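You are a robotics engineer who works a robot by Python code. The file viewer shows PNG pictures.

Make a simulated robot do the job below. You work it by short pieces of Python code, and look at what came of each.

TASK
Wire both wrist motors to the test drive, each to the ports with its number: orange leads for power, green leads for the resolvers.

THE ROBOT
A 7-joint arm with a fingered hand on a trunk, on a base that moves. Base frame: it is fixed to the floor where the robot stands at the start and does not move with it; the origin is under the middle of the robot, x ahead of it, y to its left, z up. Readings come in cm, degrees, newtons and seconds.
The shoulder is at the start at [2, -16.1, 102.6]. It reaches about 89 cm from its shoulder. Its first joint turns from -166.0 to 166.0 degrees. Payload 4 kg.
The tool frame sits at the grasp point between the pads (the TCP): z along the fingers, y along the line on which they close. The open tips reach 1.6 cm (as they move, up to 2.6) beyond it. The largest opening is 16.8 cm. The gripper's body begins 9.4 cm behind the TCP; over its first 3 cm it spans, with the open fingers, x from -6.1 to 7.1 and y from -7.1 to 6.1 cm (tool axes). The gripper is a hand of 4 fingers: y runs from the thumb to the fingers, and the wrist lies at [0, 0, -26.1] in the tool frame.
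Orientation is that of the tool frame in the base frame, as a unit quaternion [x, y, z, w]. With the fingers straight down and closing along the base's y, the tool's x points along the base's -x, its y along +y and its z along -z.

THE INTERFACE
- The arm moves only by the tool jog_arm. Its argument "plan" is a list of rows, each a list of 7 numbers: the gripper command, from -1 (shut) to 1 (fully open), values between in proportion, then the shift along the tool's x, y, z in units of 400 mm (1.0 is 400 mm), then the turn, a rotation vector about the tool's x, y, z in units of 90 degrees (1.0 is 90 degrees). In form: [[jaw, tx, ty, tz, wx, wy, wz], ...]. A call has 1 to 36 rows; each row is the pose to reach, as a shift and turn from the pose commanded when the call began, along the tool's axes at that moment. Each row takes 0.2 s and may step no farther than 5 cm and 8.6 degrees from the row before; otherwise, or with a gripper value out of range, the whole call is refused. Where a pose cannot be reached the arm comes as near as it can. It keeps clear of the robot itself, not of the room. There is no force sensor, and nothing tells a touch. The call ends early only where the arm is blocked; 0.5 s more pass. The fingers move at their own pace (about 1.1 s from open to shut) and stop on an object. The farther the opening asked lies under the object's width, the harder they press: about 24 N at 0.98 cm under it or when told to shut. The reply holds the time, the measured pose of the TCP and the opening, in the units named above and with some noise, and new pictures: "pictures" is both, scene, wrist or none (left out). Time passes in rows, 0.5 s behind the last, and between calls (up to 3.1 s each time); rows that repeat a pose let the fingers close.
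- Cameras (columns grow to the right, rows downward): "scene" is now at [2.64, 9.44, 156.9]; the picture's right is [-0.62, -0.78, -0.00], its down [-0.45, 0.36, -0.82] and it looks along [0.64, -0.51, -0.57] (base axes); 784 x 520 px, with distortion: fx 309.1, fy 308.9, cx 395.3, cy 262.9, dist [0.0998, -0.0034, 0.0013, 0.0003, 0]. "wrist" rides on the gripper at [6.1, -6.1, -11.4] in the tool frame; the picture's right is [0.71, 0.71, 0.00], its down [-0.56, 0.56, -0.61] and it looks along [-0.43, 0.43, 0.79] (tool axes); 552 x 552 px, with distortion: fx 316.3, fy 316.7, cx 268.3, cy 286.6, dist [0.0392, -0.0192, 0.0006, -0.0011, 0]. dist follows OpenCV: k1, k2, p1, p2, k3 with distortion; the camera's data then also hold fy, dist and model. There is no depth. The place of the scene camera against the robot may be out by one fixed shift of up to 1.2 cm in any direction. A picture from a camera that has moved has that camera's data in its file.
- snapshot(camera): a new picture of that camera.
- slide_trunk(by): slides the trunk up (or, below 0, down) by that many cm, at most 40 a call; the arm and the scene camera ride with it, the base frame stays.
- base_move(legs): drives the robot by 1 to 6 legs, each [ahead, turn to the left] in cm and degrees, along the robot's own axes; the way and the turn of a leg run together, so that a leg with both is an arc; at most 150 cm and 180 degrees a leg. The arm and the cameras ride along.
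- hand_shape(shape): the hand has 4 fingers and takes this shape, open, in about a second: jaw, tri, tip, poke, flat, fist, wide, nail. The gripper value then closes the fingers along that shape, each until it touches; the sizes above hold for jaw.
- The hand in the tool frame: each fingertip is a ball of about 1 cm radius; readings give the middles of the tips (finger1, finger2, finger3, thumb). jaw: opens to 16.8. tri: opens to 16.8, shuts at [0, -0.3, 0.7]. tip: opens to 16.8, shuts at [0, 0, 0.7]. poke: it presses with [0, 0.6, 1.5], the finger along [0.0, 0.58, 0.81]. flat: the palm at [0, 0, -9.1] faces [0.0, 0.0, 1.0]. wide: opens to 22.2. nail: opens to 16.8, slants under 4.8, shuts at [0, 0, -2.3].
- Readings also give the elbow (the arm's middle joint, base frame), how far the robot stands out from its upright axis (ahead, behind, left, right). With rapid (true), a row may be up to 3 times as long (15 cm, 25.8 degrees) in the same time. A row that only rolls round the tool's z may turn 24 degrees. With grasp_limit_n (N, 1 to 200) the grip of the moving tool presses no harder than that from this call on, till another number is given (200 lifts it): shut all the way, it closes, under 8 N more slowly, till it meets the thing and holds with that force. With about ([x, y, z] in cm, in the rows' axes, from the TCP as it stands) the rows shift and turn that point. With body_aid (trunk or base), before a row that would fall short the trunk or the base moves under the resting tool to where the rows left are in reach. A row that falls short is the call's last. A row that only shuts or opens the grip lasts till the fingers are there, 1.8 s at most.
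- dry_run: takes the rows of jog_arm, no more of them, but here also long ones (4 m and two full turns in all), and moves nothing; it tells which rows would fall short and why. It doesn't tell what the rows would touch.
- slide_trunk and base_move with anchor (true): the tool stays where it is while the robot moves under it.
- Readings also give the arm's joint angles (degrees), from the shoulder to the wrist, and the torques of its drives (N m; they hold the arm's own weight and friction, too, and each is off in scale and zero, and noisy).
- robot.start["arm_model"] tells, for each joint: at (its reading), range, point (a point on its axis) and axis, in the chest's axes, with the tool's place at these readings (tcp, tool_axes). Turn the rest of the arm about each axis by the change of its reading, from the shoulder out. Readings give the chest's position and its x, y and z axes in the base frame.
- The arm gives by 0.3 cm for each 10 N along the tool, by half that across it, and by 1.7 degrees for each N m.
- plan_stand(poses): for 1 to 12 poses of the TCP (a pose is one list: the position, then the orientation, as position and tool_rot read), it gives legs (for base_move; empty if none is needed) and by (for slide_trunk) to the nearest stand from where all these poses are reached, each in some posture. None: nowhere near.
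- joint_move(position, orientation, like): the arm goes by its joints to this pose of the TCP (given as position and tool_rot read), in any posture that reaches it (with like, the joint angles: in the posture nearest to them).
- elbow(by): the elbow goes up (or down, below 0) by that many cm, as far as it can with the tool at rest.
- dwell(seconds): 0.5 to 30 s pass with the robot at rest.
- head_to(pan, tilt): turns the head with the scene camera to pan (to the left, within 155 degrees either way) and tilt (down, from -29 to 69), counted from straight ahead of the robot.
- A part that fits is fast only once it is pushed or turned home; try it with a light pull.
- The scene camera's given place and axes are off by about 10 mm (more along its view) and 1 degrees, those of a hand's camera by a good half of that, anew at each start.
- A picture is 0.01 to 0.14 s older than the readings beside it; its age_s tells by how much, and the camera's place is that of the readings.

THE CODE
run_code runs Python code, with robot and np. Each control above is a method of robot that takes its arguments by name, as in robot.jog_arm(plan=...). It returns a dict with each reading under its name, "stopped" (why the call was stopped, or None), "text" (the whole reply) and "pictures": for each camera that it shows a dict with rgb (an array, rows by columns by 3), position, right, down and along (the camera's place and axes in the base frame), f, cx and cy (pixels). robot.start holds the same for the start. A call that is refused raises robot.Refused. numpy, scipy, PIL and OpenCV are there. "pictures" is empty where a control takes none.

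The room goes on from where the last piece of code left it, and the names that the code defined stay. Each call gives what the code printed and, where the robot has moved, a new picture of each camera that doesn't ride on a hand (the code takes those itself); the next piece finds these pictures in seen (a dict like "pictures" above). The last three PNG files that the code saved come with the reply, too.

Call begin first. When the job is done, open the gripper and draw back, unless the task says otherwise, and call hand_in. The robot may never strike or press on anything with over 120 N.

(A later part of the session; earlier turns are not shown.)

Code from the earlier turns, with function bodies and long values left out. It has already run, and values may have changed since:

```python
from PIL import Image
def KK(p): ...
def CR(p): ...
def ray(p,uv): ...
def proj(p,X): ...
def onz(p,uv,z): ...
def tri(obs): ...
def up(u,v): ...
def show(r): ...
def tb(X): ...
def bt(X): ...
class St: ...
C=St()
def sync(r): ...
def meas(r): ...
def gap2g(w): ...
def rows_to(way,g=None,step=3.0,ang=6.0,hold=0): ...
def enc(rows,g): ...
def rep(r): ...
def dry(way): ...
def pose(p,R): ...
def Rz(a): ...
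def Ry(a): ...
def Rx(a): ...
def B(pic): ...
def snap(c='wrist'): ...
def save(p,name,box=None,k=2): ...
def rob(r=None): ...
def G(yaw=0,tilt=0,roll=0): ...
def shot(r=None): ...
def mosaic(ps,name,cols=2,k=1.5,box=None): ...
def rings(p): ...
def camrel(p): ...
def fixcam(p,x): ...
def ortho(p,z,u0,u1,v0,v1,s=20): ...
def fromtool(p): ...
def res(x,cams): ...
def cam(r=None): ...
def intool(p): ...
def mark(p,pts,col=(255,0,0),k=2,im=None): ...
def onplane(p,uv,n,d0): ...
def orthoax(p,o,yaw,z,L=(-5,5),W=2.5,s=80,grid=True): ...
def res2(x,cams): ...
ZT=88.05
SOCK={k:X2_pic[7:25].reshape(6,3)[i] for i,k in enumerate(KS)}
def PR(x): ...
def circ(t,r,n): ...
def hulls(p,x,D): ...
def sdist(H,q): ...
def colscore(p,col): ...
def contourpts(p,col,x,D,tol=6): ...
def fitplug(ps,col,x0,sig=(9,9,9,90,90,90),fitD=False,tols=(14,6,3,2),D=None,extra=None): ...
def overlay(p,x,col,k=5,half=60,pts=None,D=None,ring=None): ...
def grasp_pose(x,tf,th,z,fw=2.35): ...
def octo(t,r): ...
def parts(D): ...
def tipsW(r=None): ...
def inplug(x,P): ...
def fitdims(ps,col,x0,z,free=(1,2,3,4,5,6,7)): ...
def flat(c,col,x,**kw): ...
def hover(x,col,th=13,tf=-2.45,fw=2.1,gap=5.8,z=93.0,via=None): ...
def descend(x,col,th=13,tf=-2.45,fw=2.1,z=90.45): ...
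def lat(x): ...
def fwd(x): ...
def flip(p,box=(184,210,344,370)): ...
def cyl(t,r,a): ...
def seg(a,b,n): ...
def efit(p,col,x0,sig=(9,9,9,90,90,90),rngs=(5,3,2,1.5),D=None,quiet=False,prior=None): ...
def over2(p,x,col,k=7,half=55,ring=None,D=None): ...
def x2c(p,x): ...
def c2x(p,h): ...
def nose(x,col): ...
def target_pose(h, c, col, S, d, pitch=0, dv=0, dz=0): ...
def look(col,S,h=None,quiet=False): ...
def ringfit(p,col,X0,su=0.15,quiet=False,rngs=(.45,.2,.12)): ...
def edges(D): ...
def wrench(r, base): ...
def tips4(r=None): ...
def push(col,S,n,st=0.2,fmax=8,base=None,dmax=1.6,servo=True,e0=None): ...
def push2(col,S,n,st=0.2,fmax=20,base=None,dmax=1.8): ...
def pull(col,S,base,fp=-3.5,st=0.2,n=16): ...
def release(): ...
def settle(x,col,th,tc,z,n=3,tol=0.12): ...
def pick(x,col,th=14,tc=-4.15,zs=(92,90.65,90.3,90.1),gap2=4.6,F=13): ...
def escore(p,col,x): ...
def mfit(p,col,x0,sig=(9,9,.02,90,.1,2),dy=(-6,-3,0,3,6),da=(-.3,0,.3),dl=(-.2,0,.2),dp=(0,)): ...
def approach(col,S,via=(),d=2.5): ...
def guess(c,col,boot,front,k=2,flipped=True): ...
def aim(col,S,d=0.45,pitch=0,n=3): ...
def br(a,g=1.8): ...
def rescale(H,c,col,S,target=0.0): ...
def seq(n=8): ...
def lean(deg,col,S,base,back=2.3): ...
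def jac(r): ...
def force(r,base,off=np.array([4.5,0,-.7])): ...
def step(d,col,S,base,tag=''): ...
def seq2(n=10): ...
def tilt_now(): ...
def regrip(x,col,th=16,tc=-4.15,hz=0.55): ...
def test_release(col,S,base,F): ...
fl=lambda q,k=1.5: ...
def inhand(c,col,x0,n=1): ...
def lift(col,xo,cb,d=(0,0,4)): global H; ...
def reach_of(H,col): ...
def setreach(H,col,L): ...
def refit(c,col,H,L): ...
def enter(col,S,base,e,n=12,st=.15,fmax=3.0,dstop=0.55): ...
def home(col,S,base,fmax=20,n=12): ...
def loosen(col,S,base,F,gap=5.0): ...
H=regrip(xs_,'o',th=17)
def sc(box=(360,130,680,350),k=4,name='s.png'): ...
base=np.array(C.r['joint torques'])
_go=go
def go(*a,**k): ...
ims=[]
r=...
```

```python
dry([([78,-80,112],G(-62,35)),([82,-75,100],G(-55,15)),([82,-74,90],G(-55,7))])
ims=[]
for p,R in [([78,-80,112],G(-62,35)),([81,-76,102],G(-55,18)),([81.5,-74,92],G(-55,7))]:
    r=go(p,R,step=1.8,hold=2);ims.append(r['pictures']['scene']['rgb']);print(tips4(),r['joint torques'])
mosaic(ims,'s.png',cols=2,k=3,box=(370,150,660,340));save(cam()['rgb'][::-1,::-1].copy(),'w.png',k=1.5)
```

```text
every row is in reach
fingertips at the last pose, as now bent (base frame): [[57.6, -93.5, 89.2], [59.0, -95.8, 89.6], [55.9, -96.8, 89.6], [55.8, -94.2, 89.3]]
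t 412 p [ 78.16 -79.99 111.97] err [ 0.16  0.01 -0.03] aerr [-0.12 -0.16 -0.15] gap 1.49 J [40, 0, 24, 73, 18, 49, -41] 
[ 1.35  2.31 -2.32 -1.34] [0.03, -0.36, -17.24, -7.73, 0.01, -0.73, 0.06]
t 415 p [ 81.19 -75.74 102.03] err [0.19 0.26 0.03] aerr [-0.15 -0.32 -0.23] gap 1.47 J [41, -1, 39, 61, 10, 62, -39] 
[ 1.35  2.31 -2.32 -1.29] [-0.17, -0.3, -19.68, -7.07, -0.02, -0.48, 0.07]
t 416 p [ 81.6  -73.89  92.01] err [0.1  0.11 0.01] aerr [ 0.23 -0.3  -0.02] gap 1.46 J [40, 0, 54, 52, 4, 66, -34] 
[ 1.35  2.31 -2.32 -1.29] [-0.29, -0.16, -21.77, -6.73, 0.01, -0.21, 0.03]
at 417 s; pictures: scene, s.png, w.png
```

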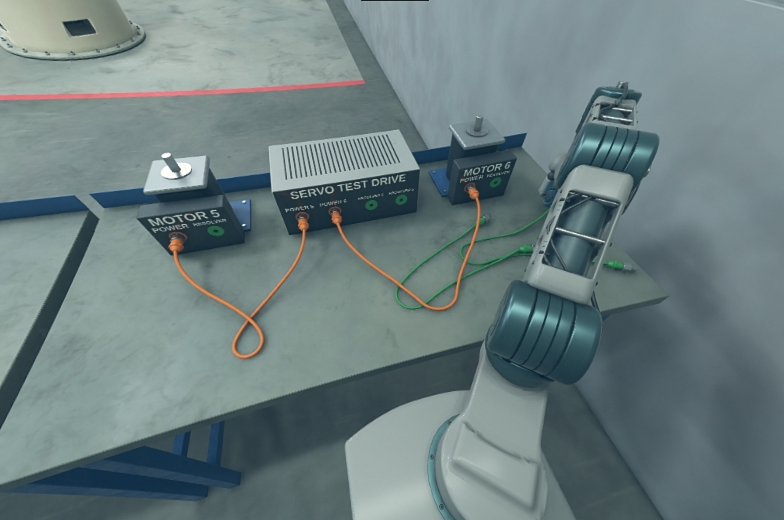

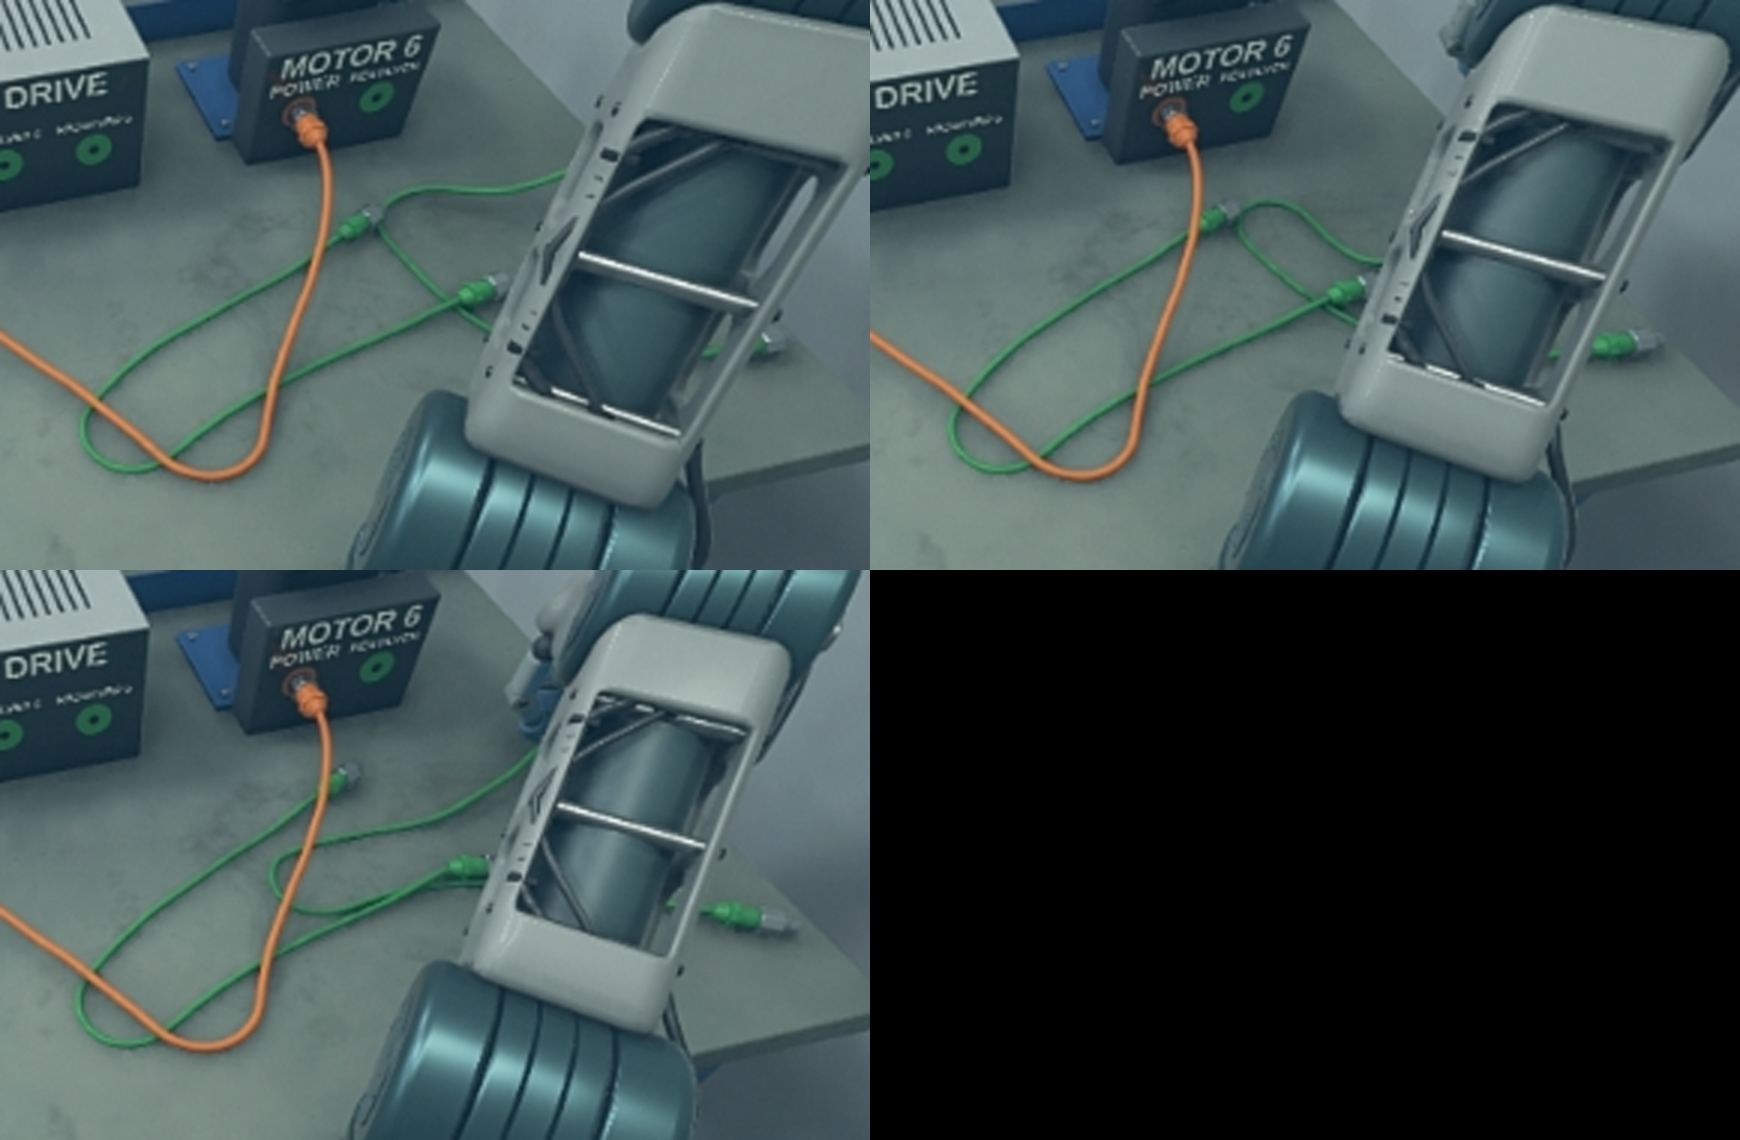

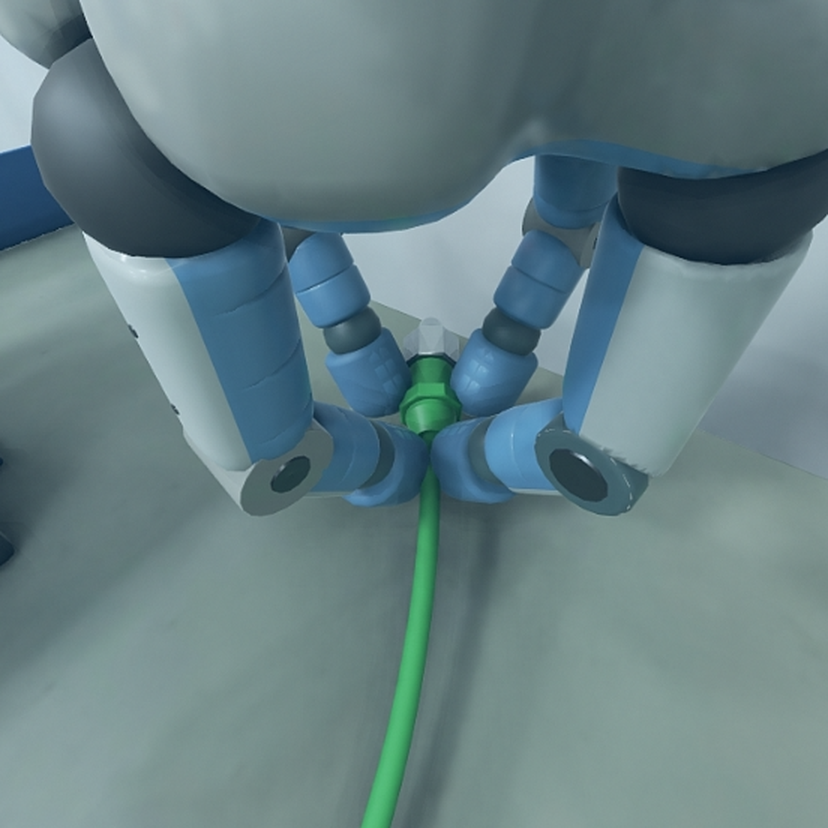

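```python
r=go([81.5,-73.5,90.0],G(-62,7),step=.6,hold=1);print(r['joint torques'])
r=go(g=gap2g(5.4),hold=3);r=go(C.p+[0,0,5],step=1.2)
r=go(way=[([76,-66,100],G(-75,5)),([71,-57,97],G(-85,5))],g=gap2g(12),hold=2);c=cam();save(c['rgb'][::-1,::-1].copy(),'w.png')
```

```text
t 418 p [ 81.61 -73.38  90.01] err [0.11 0.12 0.01] aerr [ 0.18 -0.28  0.08] gap 1.46 J [39, 0, 55, 55, 5, 63, -28] 
[-0.6, -0.36, -21.22, -6.41, -0.03, -0.15, 0.01]
t 420 p [ 81.65 -73.51  90.09] err [ 0.15 -0.01  0.09] aerr [ 0.1  -0.2   0.07] gap 5.48 J [39, 0, 55, 54, 5, 64, -28] 
t 421 p [ 81.56 -73.42  94.97] err [ 0.06  0.08 -0.03] aerr [ 0.18 -0.28  0.08] gap 5.36 J [39, 0, 52, 50, 7, 71, -30] 
t 423 p [ 71.01 -56.94  96.94] err [ 0.01  0.06 -0.06] aerr [ 0.08 -0.06 -0.08] gap 11.95 J [35, -4, 11, 111, 7, 54, 4]
at 423 s; pictures: scene, w.png
```

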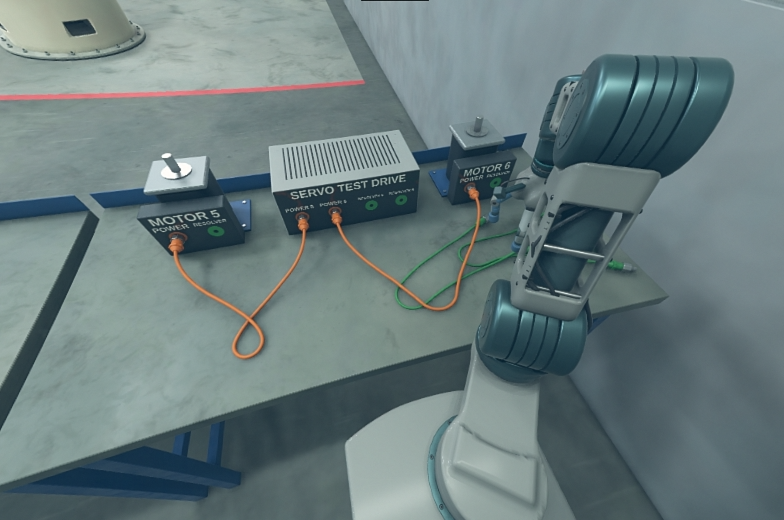

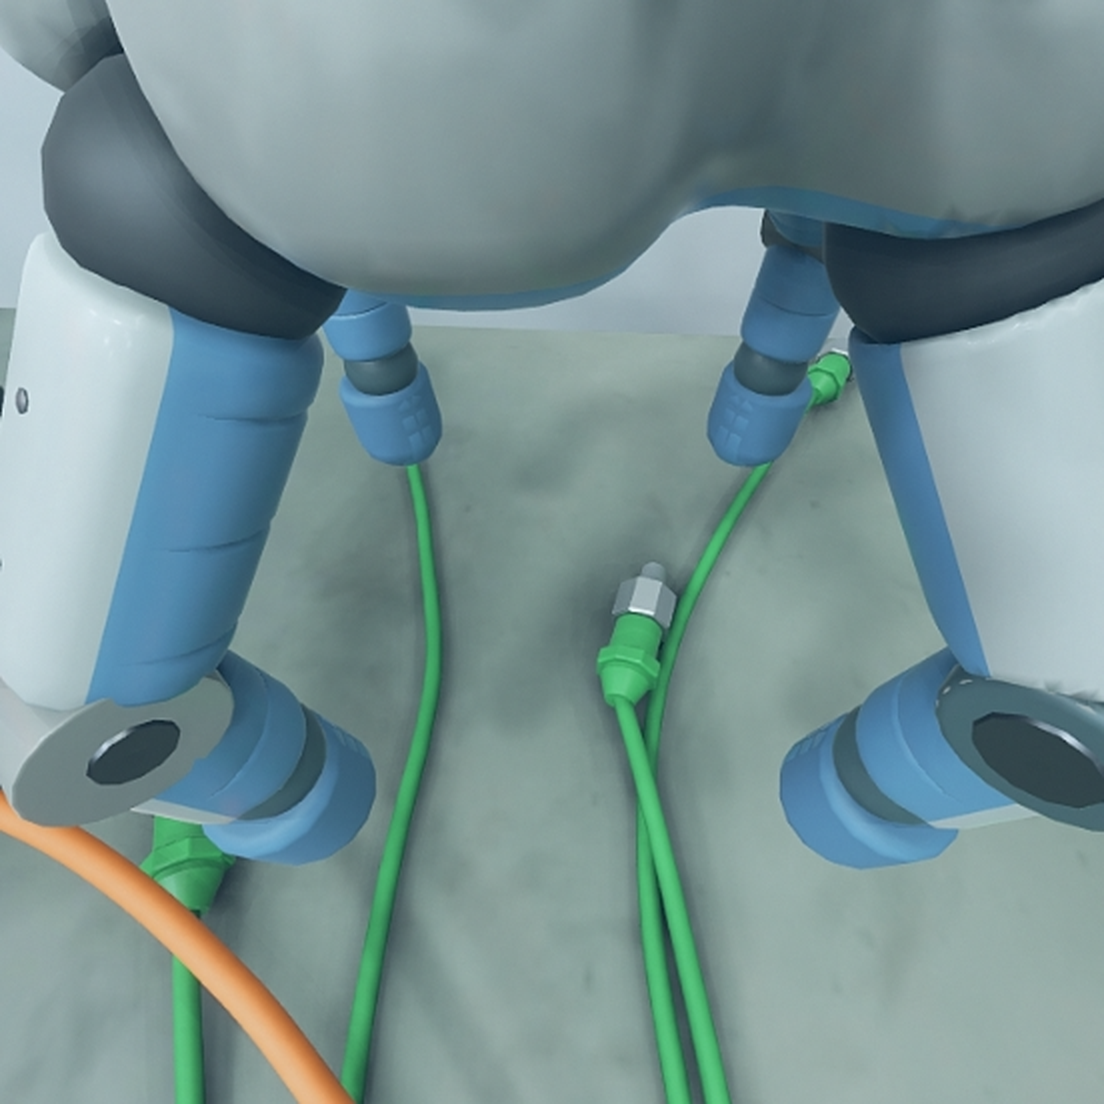

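```python
xG2=flat(c,'g',guess(c,'g',(622,700),(650,582)))
for q in [(655,720),(680,620),(715,550),(762,470),(812,395),(850,355)]: print(onz(c,fl(q,2),88.35))
print('H1 strand',[onz(c,fl(q,2),88.35) for q in [(413,470),(432,650),(400,820)]], 'edge',onz(c,fl((600,330),2),ZT))
```

```text
len 5.088657922736701
fit [  68.46  -61.75   89.05 -103.59   -0.     -0.05] n [104] rms px 0.83 
[ 68.26 -57.12  88.35]
[ 67.29 -61.22  88.35]
[ 65.73 -64.86  88.35]
[ 63.2  -70.05  88.35]
[ 59.89 -76.29  88.35]
[ 57.1  -80.39  88.35]
H1 strand [array([ 79.36, -68.59,  88.35]), array([ 76.23, -59.1 ,  88.35]), array([ 75.81, -53.3 ,  88.35])] edge [ 71.36 -82.49  88.05]
at 423 s; pictures: none, as the robot has not moved
```

```python
r=go([68,-68,95],G(-100,0),g=-0.97,hold=3,pics='none')
r=go([68,-68,90.05],step=1,hold=1);print(r['joint torques']);c1=cam()
r=go(way=[([65,-67.5,90.05],C.R),([61.5,-65,90.05],C.R)],step=.6,hold=1);c2=cam()
r=go(way=[(C.p+[1,0,0.2],C.R),(C.p+[1,0,5],C.R)],step=1.2)
r=go([68.5,-57,96],G(-100,7),g=gap2g(12),hold=3);c=cam();save(c['rgb'][::-1,::-1].copy(),'w.png')
```

```text
t 425 p [ 68.07 -67.89  95.13] err [0.07 0.11 0.13] aerr [-0.05 -0.15 -0.05] gap 7.12 J [43, 4, 26, 95, 0, 60, 8] 
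t 427 p [ 68.16 -67.87  90.02] err [ 0.16  0.13 -0.03] aerr [-0.05 -0.15 -0.05] gap 1.6 J [43, 4, 31, 98, 0, 52, 8] 
[-0.15, -0.33, -16.35, -5.63, -0.01, 0.05, 0.03]
t 431 p [ 61.69 -64.86  90.06] err [0.19 0.14 0.01] aerr [-0.05 -0.15 -0.05] gap 0.0 J [45, 6, 19, 116, 0, 44, 4] 
t 432 p [ 62.6  -64.89  95.18] err [0.1  0.11 0.13] aerr [-0.05 -0.15 -0.05] gap 0.0 J [44, 6, 14, 112, 0, 54, 5] 
t 434 p [ 68.59 -56.86  96.09] err [0.09 0.14 0.09] aerr [ 0.13 -0.18 -0.12] gap 12.02 J [31, 1, 9, 117, 10, 51, 15]
at 434 s; pictures: scene, w.png
```

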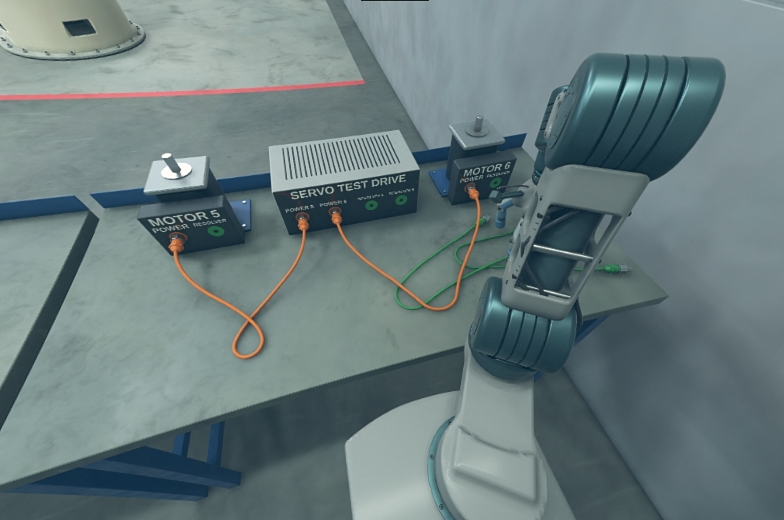

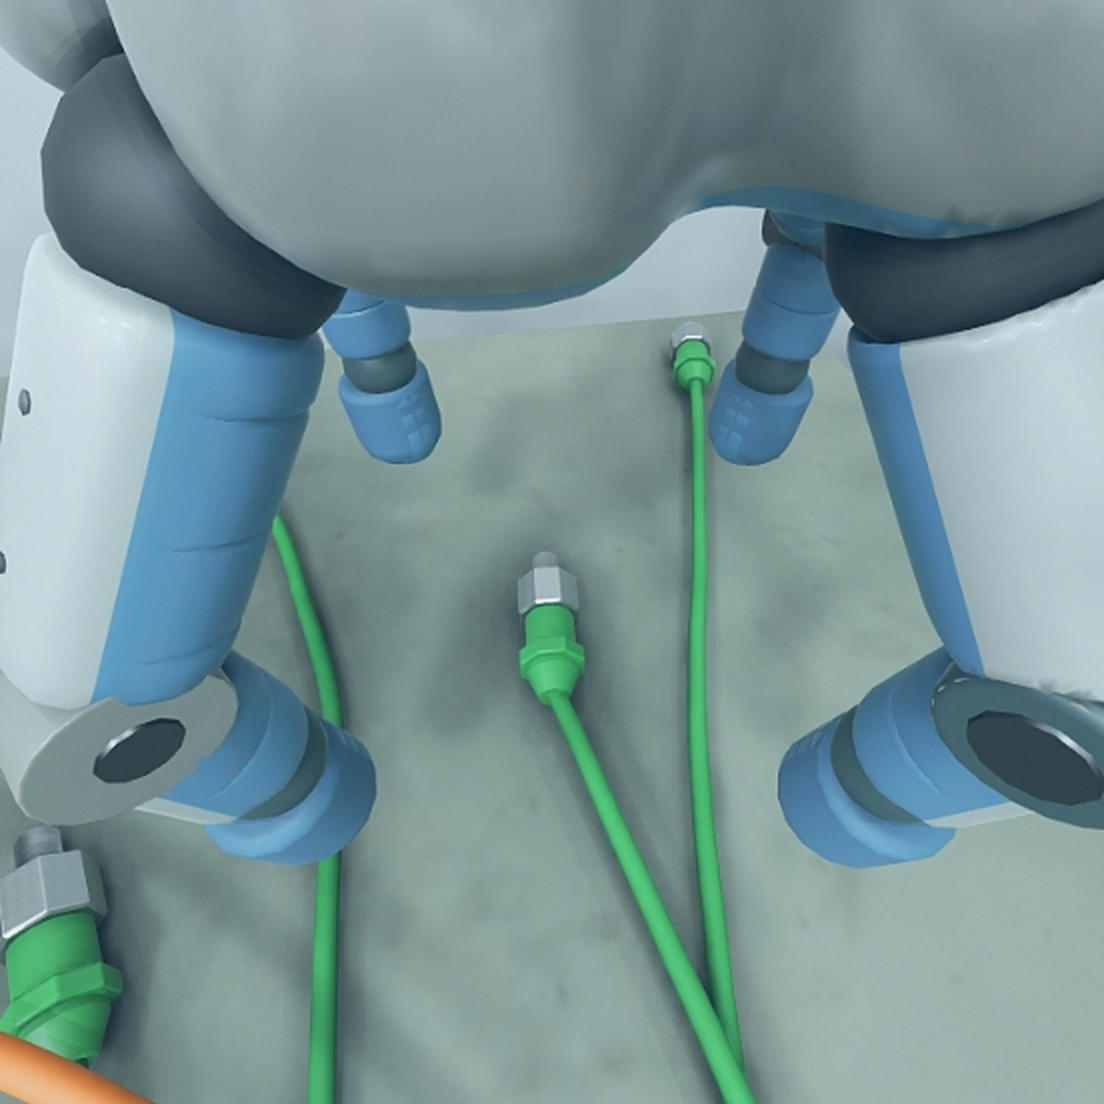

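```python
xG2=flat(c,'g',guess(c,'g',(553,692),(546,572)))
p,R=grasp_pose(xG2,-4,9,94,0);r=go(p,R,g=gap2g(5.2),hold=5,grasp_limit_n=200);c=cam();xG2=flat(c,'g',xG2)
xo,co,ca,cb=pick(xG2,'g',th=9,tc=-4.05,zs=(91.6,90.45,90.1,89.9),gap2=4.2,F=12)
lift('g',xo,cb,d=np.array([0,0,4]));print(reach_of(H,'g'))
```

```text
len 5.000503870630843
fit [ 68.7  -61.81  89.05 -95.94  -0.    -0.03] n [114] rms px 0.45 
t 436 p [ 69.25 -57.9   94.01] err [ 0.14 -0.07  0.01] aerr [-0.11  0.21 -0.11] gap 4.97 J [31, 0, 12, 117, 12, 46, 11] 
fit [ 68.56 -61.75  89.05 -96.04   0.    -0.04] n [125] rms px 0.41 
fit [ 68.56 -61.54  89.05 -96.04   0.    -0.08] n [128] rms px 0.38 
  tcp in plug [-4.04  0.09  2.5 ] [-0.63, -0.45, -12.25, -5.64, 0.41, 0.0, 0.03]
fit [ 68.72 -61.77  89.05 -96.33   0.    -0.09] n [129] rms px 0.41 
  tcp in plug [-4.33 -0.14  1.56] [-0.34, -0.09, -12.11, -5.55, 0.26, -0.15, -0.01]
fit [ 68.52 -61.79  89.05 -96.01   0.    -0.1 ] n [132] rms px 0.37 
  tcp in plug [-4.03  0.16  1.52] [-0.21, -0.11, -12.35, -5.49, 0.26, -0.02, -0.02]
fit [ 68.58 -61.92  89.05 -96.18   0.    -0.09] n [131] rms px 0.39 
  tcp in plug [-4.31 -0.03  1.37] [-0.08, -0.12, -12.68, -4.96, 0.29, -0.14, -0.02]
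efit [ 68.6  -61.88  89.05 -95.74   0.01  -0.09] 92 rms 0.43
[ 1.65  2.56 -2.32 -1.48] [0.55, 0.57, -10.79, -3.99, 0.71, -0.27, 0.04]
t 442 p [ 69.15 -57.7   89.99] err [0.28 0.12 0.09] aerr [-0.16  0.04 -0.25] gap 1.29 J [31, 1, 17, 120, 10, 38, 12] 
[[1.5, -0.07, 0.7], [0.04, 2.29, 0.56], [-2.04, 0.01, 0.5], [0.01, -1.22, 0.7]]
mfit [  68.24  -61.96   89.06 -103.1     0.03    0.03] score [1956, 1957, 1734, 1956, 1346, 1526]
[[-5.45  0.81  0.07]
 [-2.9   1.75  0.63]
 [-2.68 -1.33  0.67]
 [-4.99 -1.02  0.1 ]]
t 444 p [ 68.96 -57.64  93.86] err [ 0.1   0.18 -0.04] aerr [-0.11  0.21 -0.04] gap 1.18 J [31, 1, 12, 118, 12, 46, 11] 
[[1.5, -0.07, 0.7], [0.02, 2.41, 0.57], [-2.13, -0.01, 0.59], [0.04, -1.15, 0.79]]
mfit [  68.21  -61.77   93.06 -103.51    0.68   -0.41] score [1921, 1913, 1658, 1852, 1893, 1880]
5.28407431263536
at 444 s; pictures: scene, w.png
```

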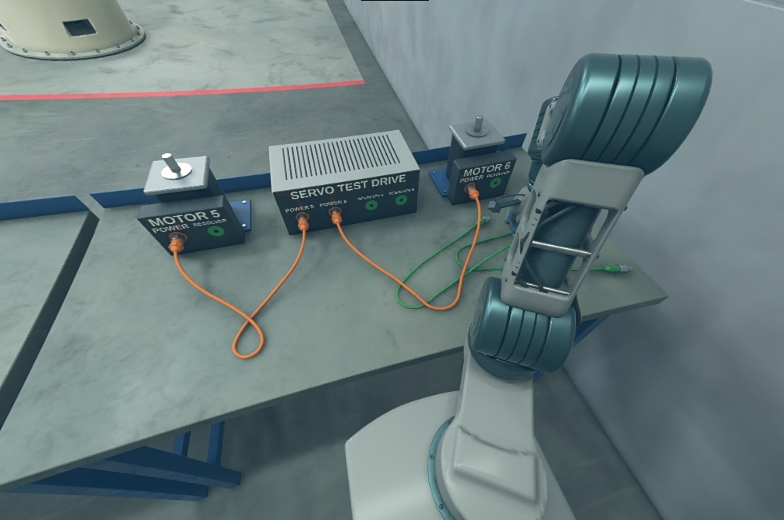

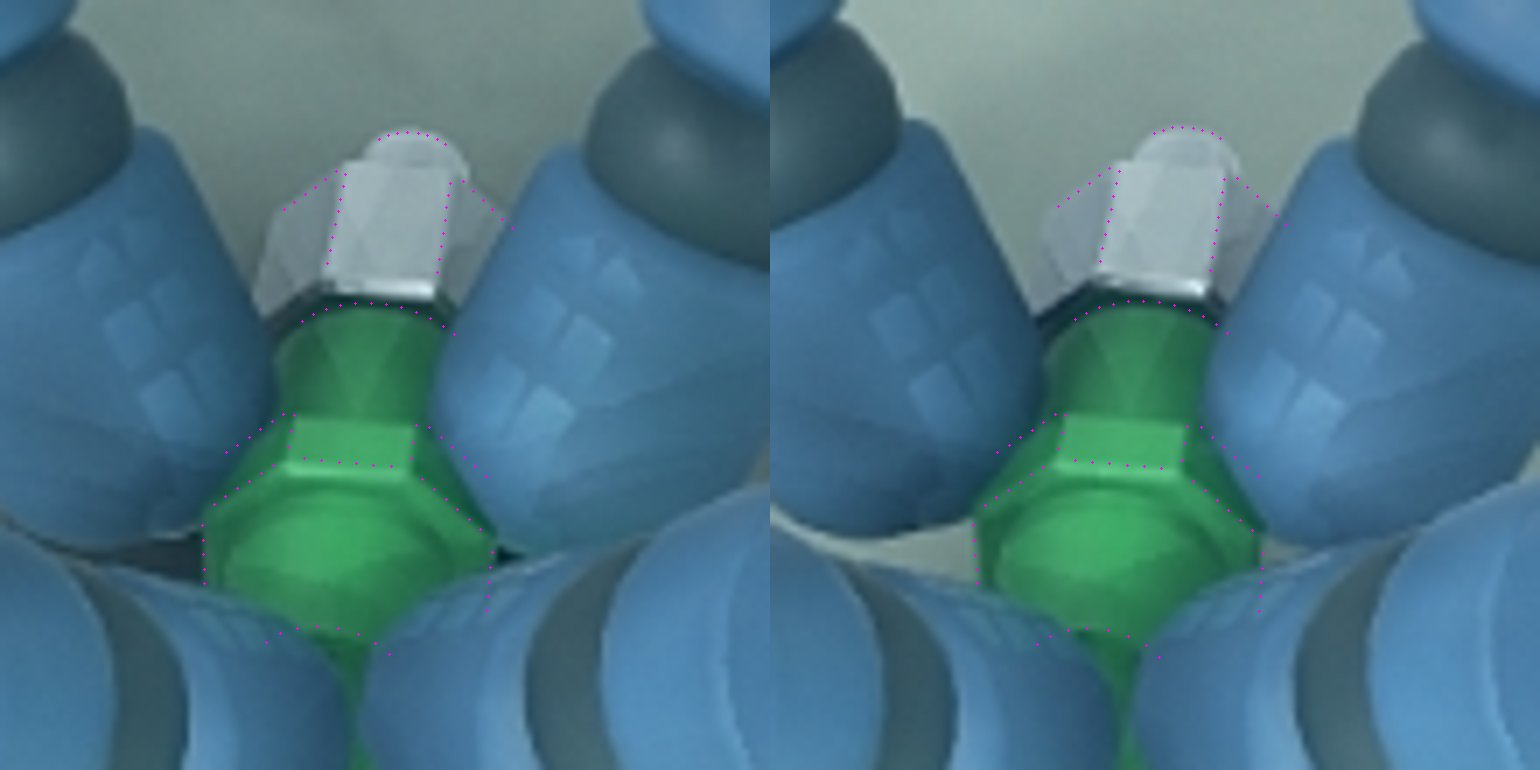

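```python
r=go([70,-58.5,92],G(-62,9),step=1,ang=4);r=go([70,-58.5,90.05],step=.6,hold=1)
r=go(g=gap2g(5.2),hold=4,grasp_limit_n=200);r=go(C.p+[0,0,2.5],step=1,hold=1);c=cam();save(c['rgb'][::-1,::-1].copy(),'w.png')
```

```text
t 446 p [ 70.05 -58.34  92.13] err [0.05 0.16 0.13] aerr [-0.16 -0.17 -0.24] gap 1.15 J [37, -4, 13, 121, 6, 38, -19] 
t 447 p [ 70.21 -58.48  90.05] err [0.21 0.02 0.  ] aerr [-0.25 -0.06  0.11] gap 1.15 J [37, -4, 16, 122, 5, 34, -19] 
t 449 p [ 70.11 -58.36  90.04] err [ 0.11  0.14 -0.01] aerr [-0.25 -0.06  0.11] gap 5.27 J [37, -4, 16, 122, 5, 34, -19] 
t 450 p [ 70.16 -58.42  92.45] err [ 0.16  0.08 -0.1 ] aerr [-0.25 -0.06  0.11] gap 5.23 J [37, -4, 13, 120, 6, 39, -20]
at 450 s; pictures: scene, w.png
```

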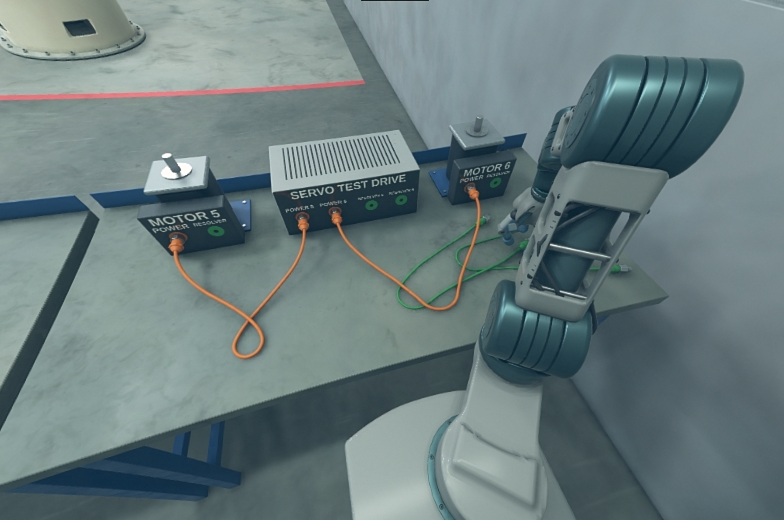

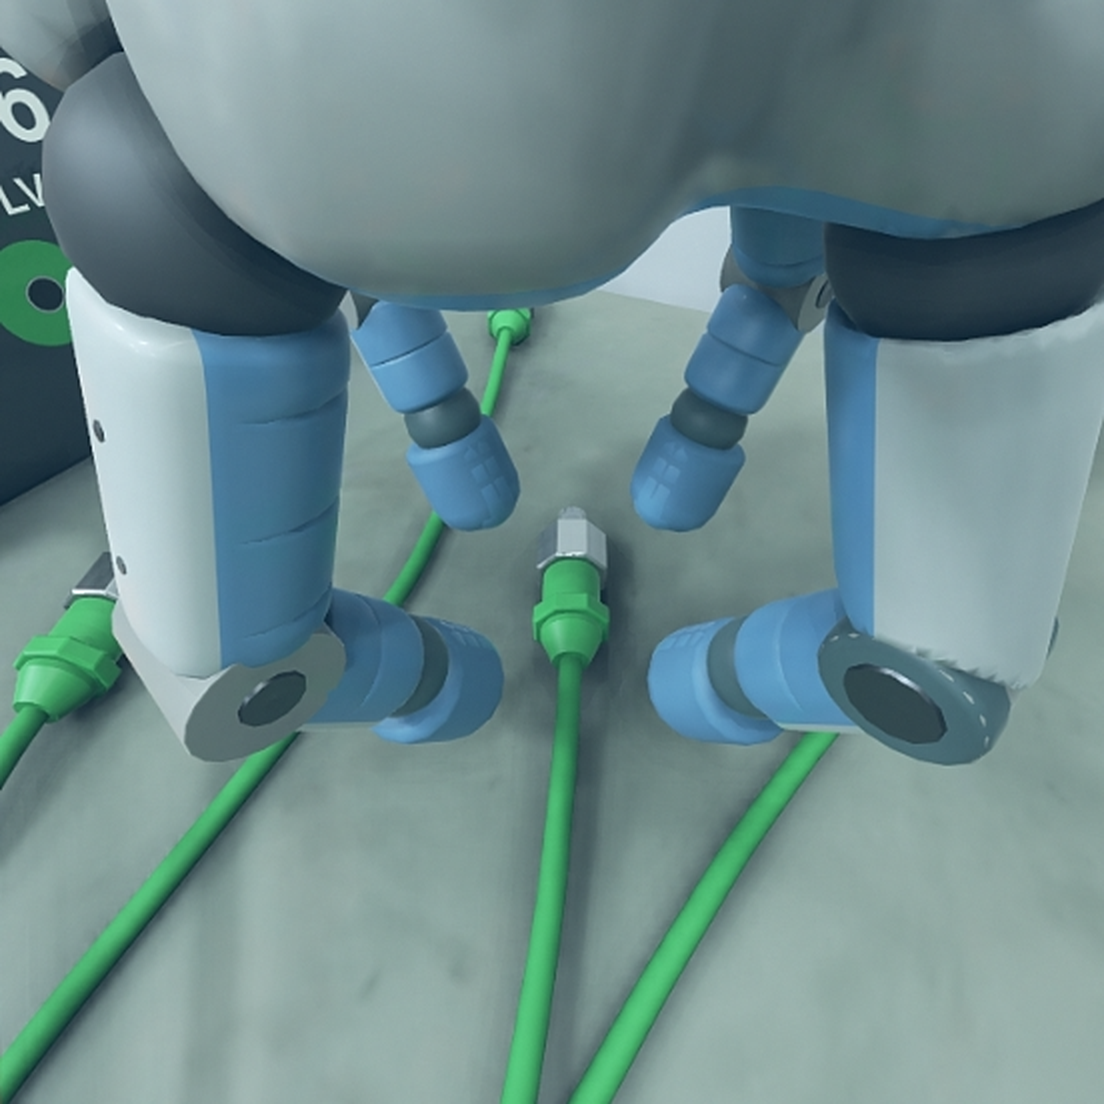

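```python
xG2=flat(c,'g',guess(c,'g',(571,660),(572,528)))
xo,co,ca,cb=pick(xG2,'g',th=9,tc=-4.1,zs=(91.6,90.45,90.1,89.9),gap2=4.2,F=12)
lift('g',xo,cb,d=np.array([0,0,4]));print(reach_of(H,'g'))
```

```text
len 5.128939176968853
fit [ 71.88 -61.82  89.05 -62.22   0.    -0.02] n [124] rms px 0.34 
fit [ 71.87 -62.01  89.05 -62.43   0.    -0.02] n [124] rms px 0.40 
  tcp in plug [-4.33  0.16  2.5 ] [-0.49, -0.42, -11.73, -5.37, 0.34, -0.15, 0.04]
fit [ 71.74 -61.77  89.05 -62.42   0.     0.07] n [127] rms px 0.51 
  tcp in plug [-3.85  0.16  1.38] [-0.13, -0.3, -12.62, -5.05, 0.15, -0.19, 0.04]
fit [ 71.89 -61.78  89.05 -62.54   0.     0.09] n [127] rms px 0.52 
  tcp in plug [-4.02 -0.07  1.39] [-0.17, -0.19, -12.42, -5.16, 0.11, -0.23, 0.0]
efit [ 71.82 -61.73  89.04 -62.59  -0.01  -1.06] 89 rms 0.51
[ 1.49  2.43 -2.52 -1.49] [0.82, 0.6, -9.68, -4.13, 0.83, -0.39, 0.01]
t 456 p [ 69.86 -58.18  90.14] err [0.18 0.13 0.24] aerr [-0.08 -0.09  0.18] gap 1.37 J [37, -4, 16, 123, 5, 34, -19] 
[[1.35, 0.03, 0.76], [-0.03, 2.24, 0.57], [-2.21, 0.06, 0.68], [-0.01, -1.42, 0.75]]
mfit [ 71.61 -61.75  89.04 -61.83  -0.    -3.34] score [2033, 2033, 1763, 1738, 1551, 1584]
[[-4.77  1.12  0.2 ]
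 [-2.29  1.69  0.79]
 [-2.29 -1.39  0.68]
 [-4.85 -0.86  0.2 ]]
t 458 p [ 69.72 -58.21  93.94] err [0.04 0.1  0.04] aerr [-0.15 -0.02  0.01] gap 1.4 J [37, -4, 10, 120, 6, 41, -20] 
[[1.35, 0.03, 0.76], [-0.03, 2.24, 0.57], [-2.21, 0.06, 0.68], [-0.01, -1.42, 0.75]]
mfit [ 71.48 -61.87  92.9  -61.99  -0.06  -3.94] score [1800, 1799, 1857, 1784, 1847, 1856]
5.28919126230561
at 458 s; pictures: scene, w.png
```

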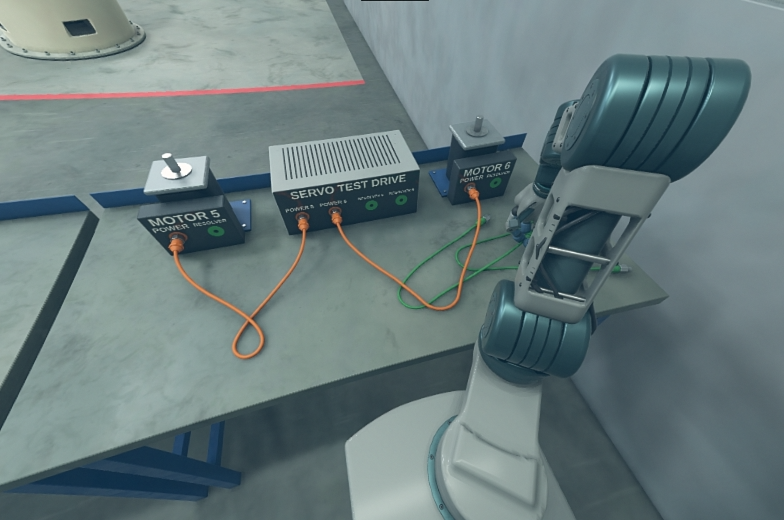

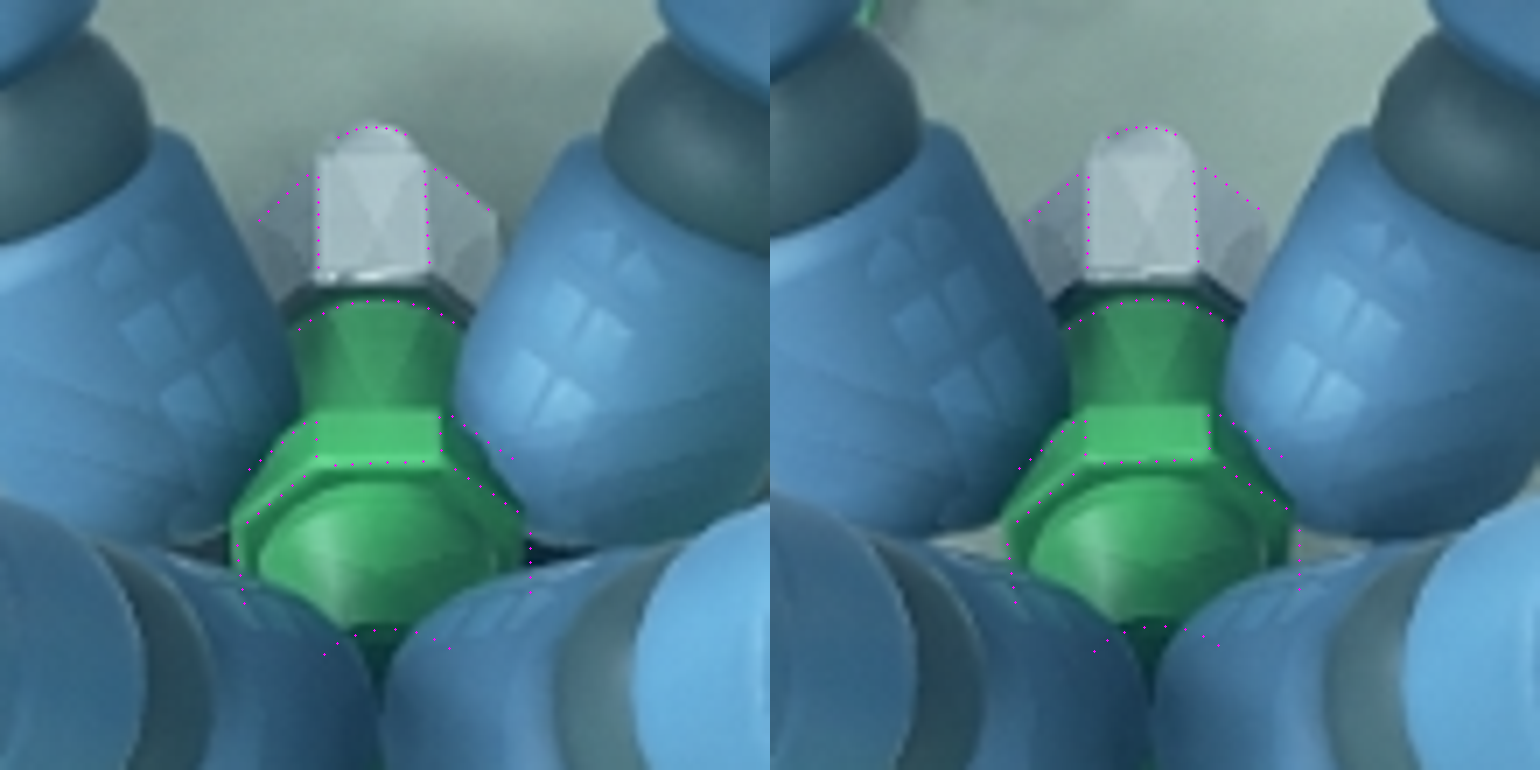

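```python
cc=cam();H=refit(cc,'g',H,5.25)
S=SOCK['m6r'];c,x,Sn,e=approach('g',S,via=[([75,-59,98],G(-30,9))]);print(Sn)
H=refit(c,'g',H,5.25);c,x,Sn,e=look('g',S)
Image.fromarray(over2(c,x,'g',k=5,half=110,ring=Sn)).save('w1.png')
```

```text
in hand [ 71.46 -61.84  92.93 -61.92  -0.06  -3.92] dist 18.524364270930928
t 461 p [ 83.47 -59.6   94.84] err [ 0.1   0.17 -0.02] aerr [ 0.16 -0.21 -0.46] gap 1.36 J [41, -9, 34, 82, -9, 56, -69] 
nose-port [-2.24  0.05 -0.1 ] yaw/pitch [ 0.86 -0.08] tips [ 1.35  2.24 -2.21 -1.42] tq [-0.04, -0.41, -18.26, -6.61, 0.0, -0.32, -0.01]
[ 91.01 -59.62  93.91]
in hand [ 87.52 -59.59  93.81   1.55   0.38  -3.73] dist 18.527179172142773
nose-port [-2.23  0.11 -0.09] yaw/pitch [1.55 0.38] tips [ 1.35  2.24 -2.21 -1.42] tq [-0.04, -0.41, -18.26, -6.61, 0.0, -0.32, -0.01]
at 461 s; pictures: scene, w1.png
```

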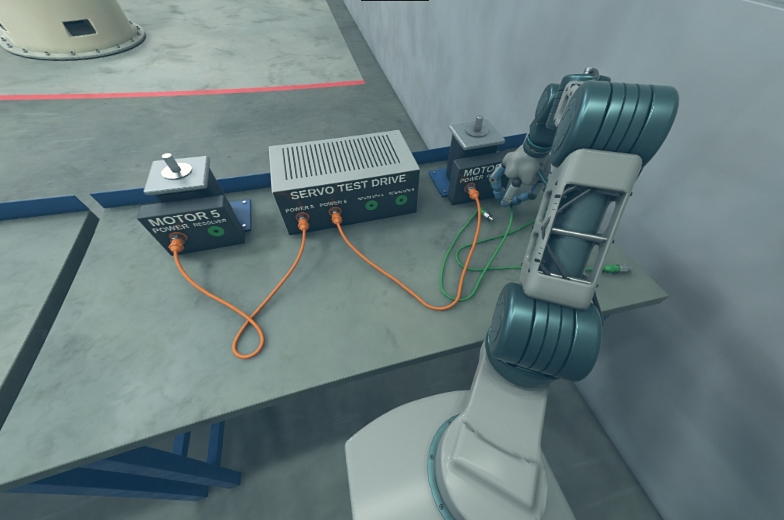

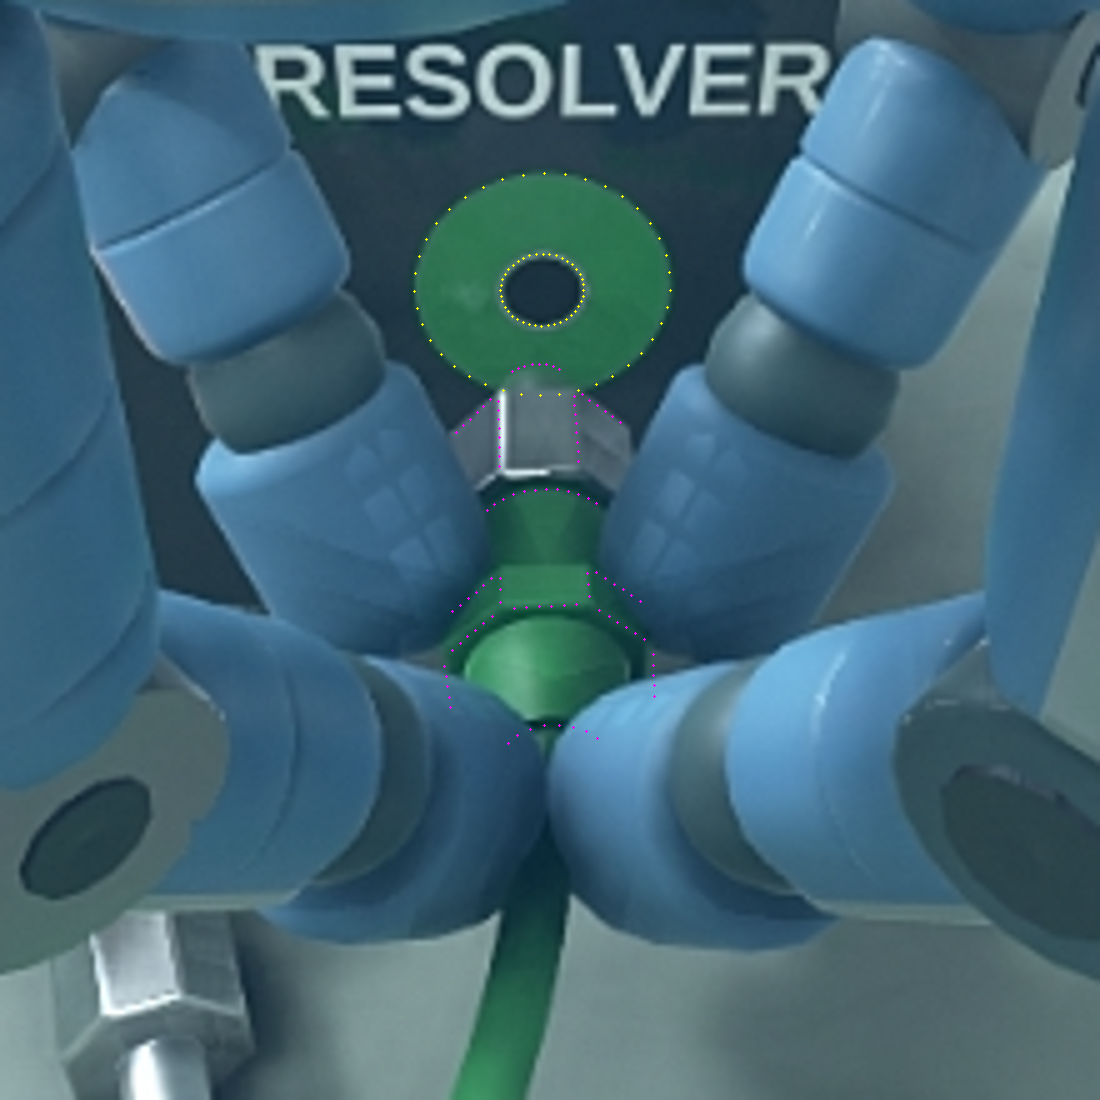

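```python
S=Sn*.6+S*.4
c,x,Sn,e=aim('g',S,pitch=0.8);S=(S+Sn)/2;print(S)
LOG=[c];base=np.array(C.r['joint torques'])
F,e=enter('g',S,base,e,dstop=.45);seq()
```

```text
Traceback (most recent call last):
  File "code90", line 3, in <module>
    c,x,Sn,e=aim('g',S,pitch=0.8);S=(S+Sn)/2;print(S)
             ~~~^^^^^^^^^^^^^^^^^
  File "code49", line 4, in aim
    c,x,Sn,e=look(col,S,quiet=(i==0))
             ~~~~^^^^^^^^^^^^^^^^^^^^
  File "code32", line 3, in look
    c=cam();x=c2x(c,h or H);Sn=ringfit(c,col,S,quiet=True);e=Rz(FY).T@(nose(x,col)-Sn)
                               ~~~~~~~^^^^^^^^^^^^^^^^^^^^
  File "code33", line 19, in ringfit
    d=np.array(Q)-o
      ~~~~~~~~~~~^~
ValueError: operands could not be broadcast together with shapes (0,) (3,)
at 463 s; pictures: scene
```

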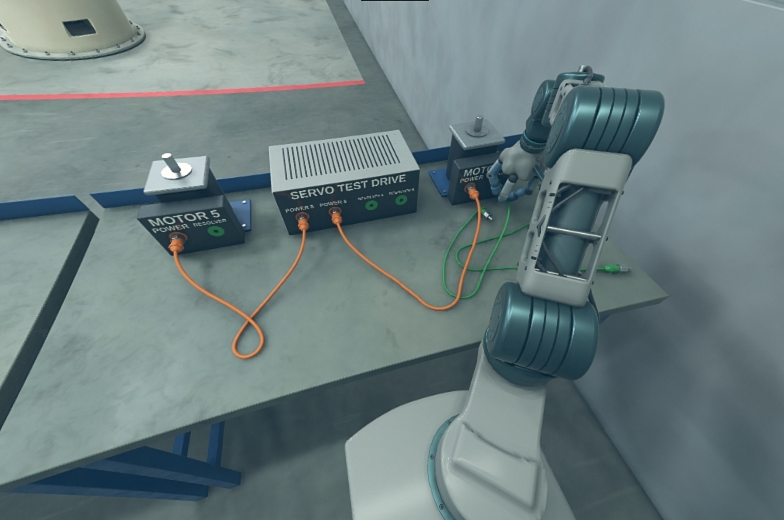

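```python
c=cam();x=c2x(c,H);print(nose(x,'g')-S)
Image.fromarray(br(over2(c,x,'g',k=7,half=65,ring=S),1.5)).save('w.png')
for rr in (1.3,1.5,1.9,2.1):
    uv=np.round(proj(c,S+cyl(0,rr,np.array([40,65,90,115,140.])))).astype(int);print(rr,c['rgb'][uv[:,1],uv[:,0]].tolist())
```

```text
[-0.41  0.04  0.02]
1.3 [[28, 65, 63], [31, 70, 67], [14, 60, 58], [32, 69, 67], [23, 61, 61]]
1.5 [[28, 67, 62], [17, 64, 56], [16, 64, 58], [17, 62, 56], [25, 65, 62]]
1.9 [[28, 50, 63], [37, 57, 71], [35, 55, 68], [30, 52, 64], [26, 48, 61]]
2.1 [[28, 49, 62], [36, 57, 71], [37, 58, 70], [22, 48, 66], [24, 46, 60]]
at 463 s; pictures: w.png
```

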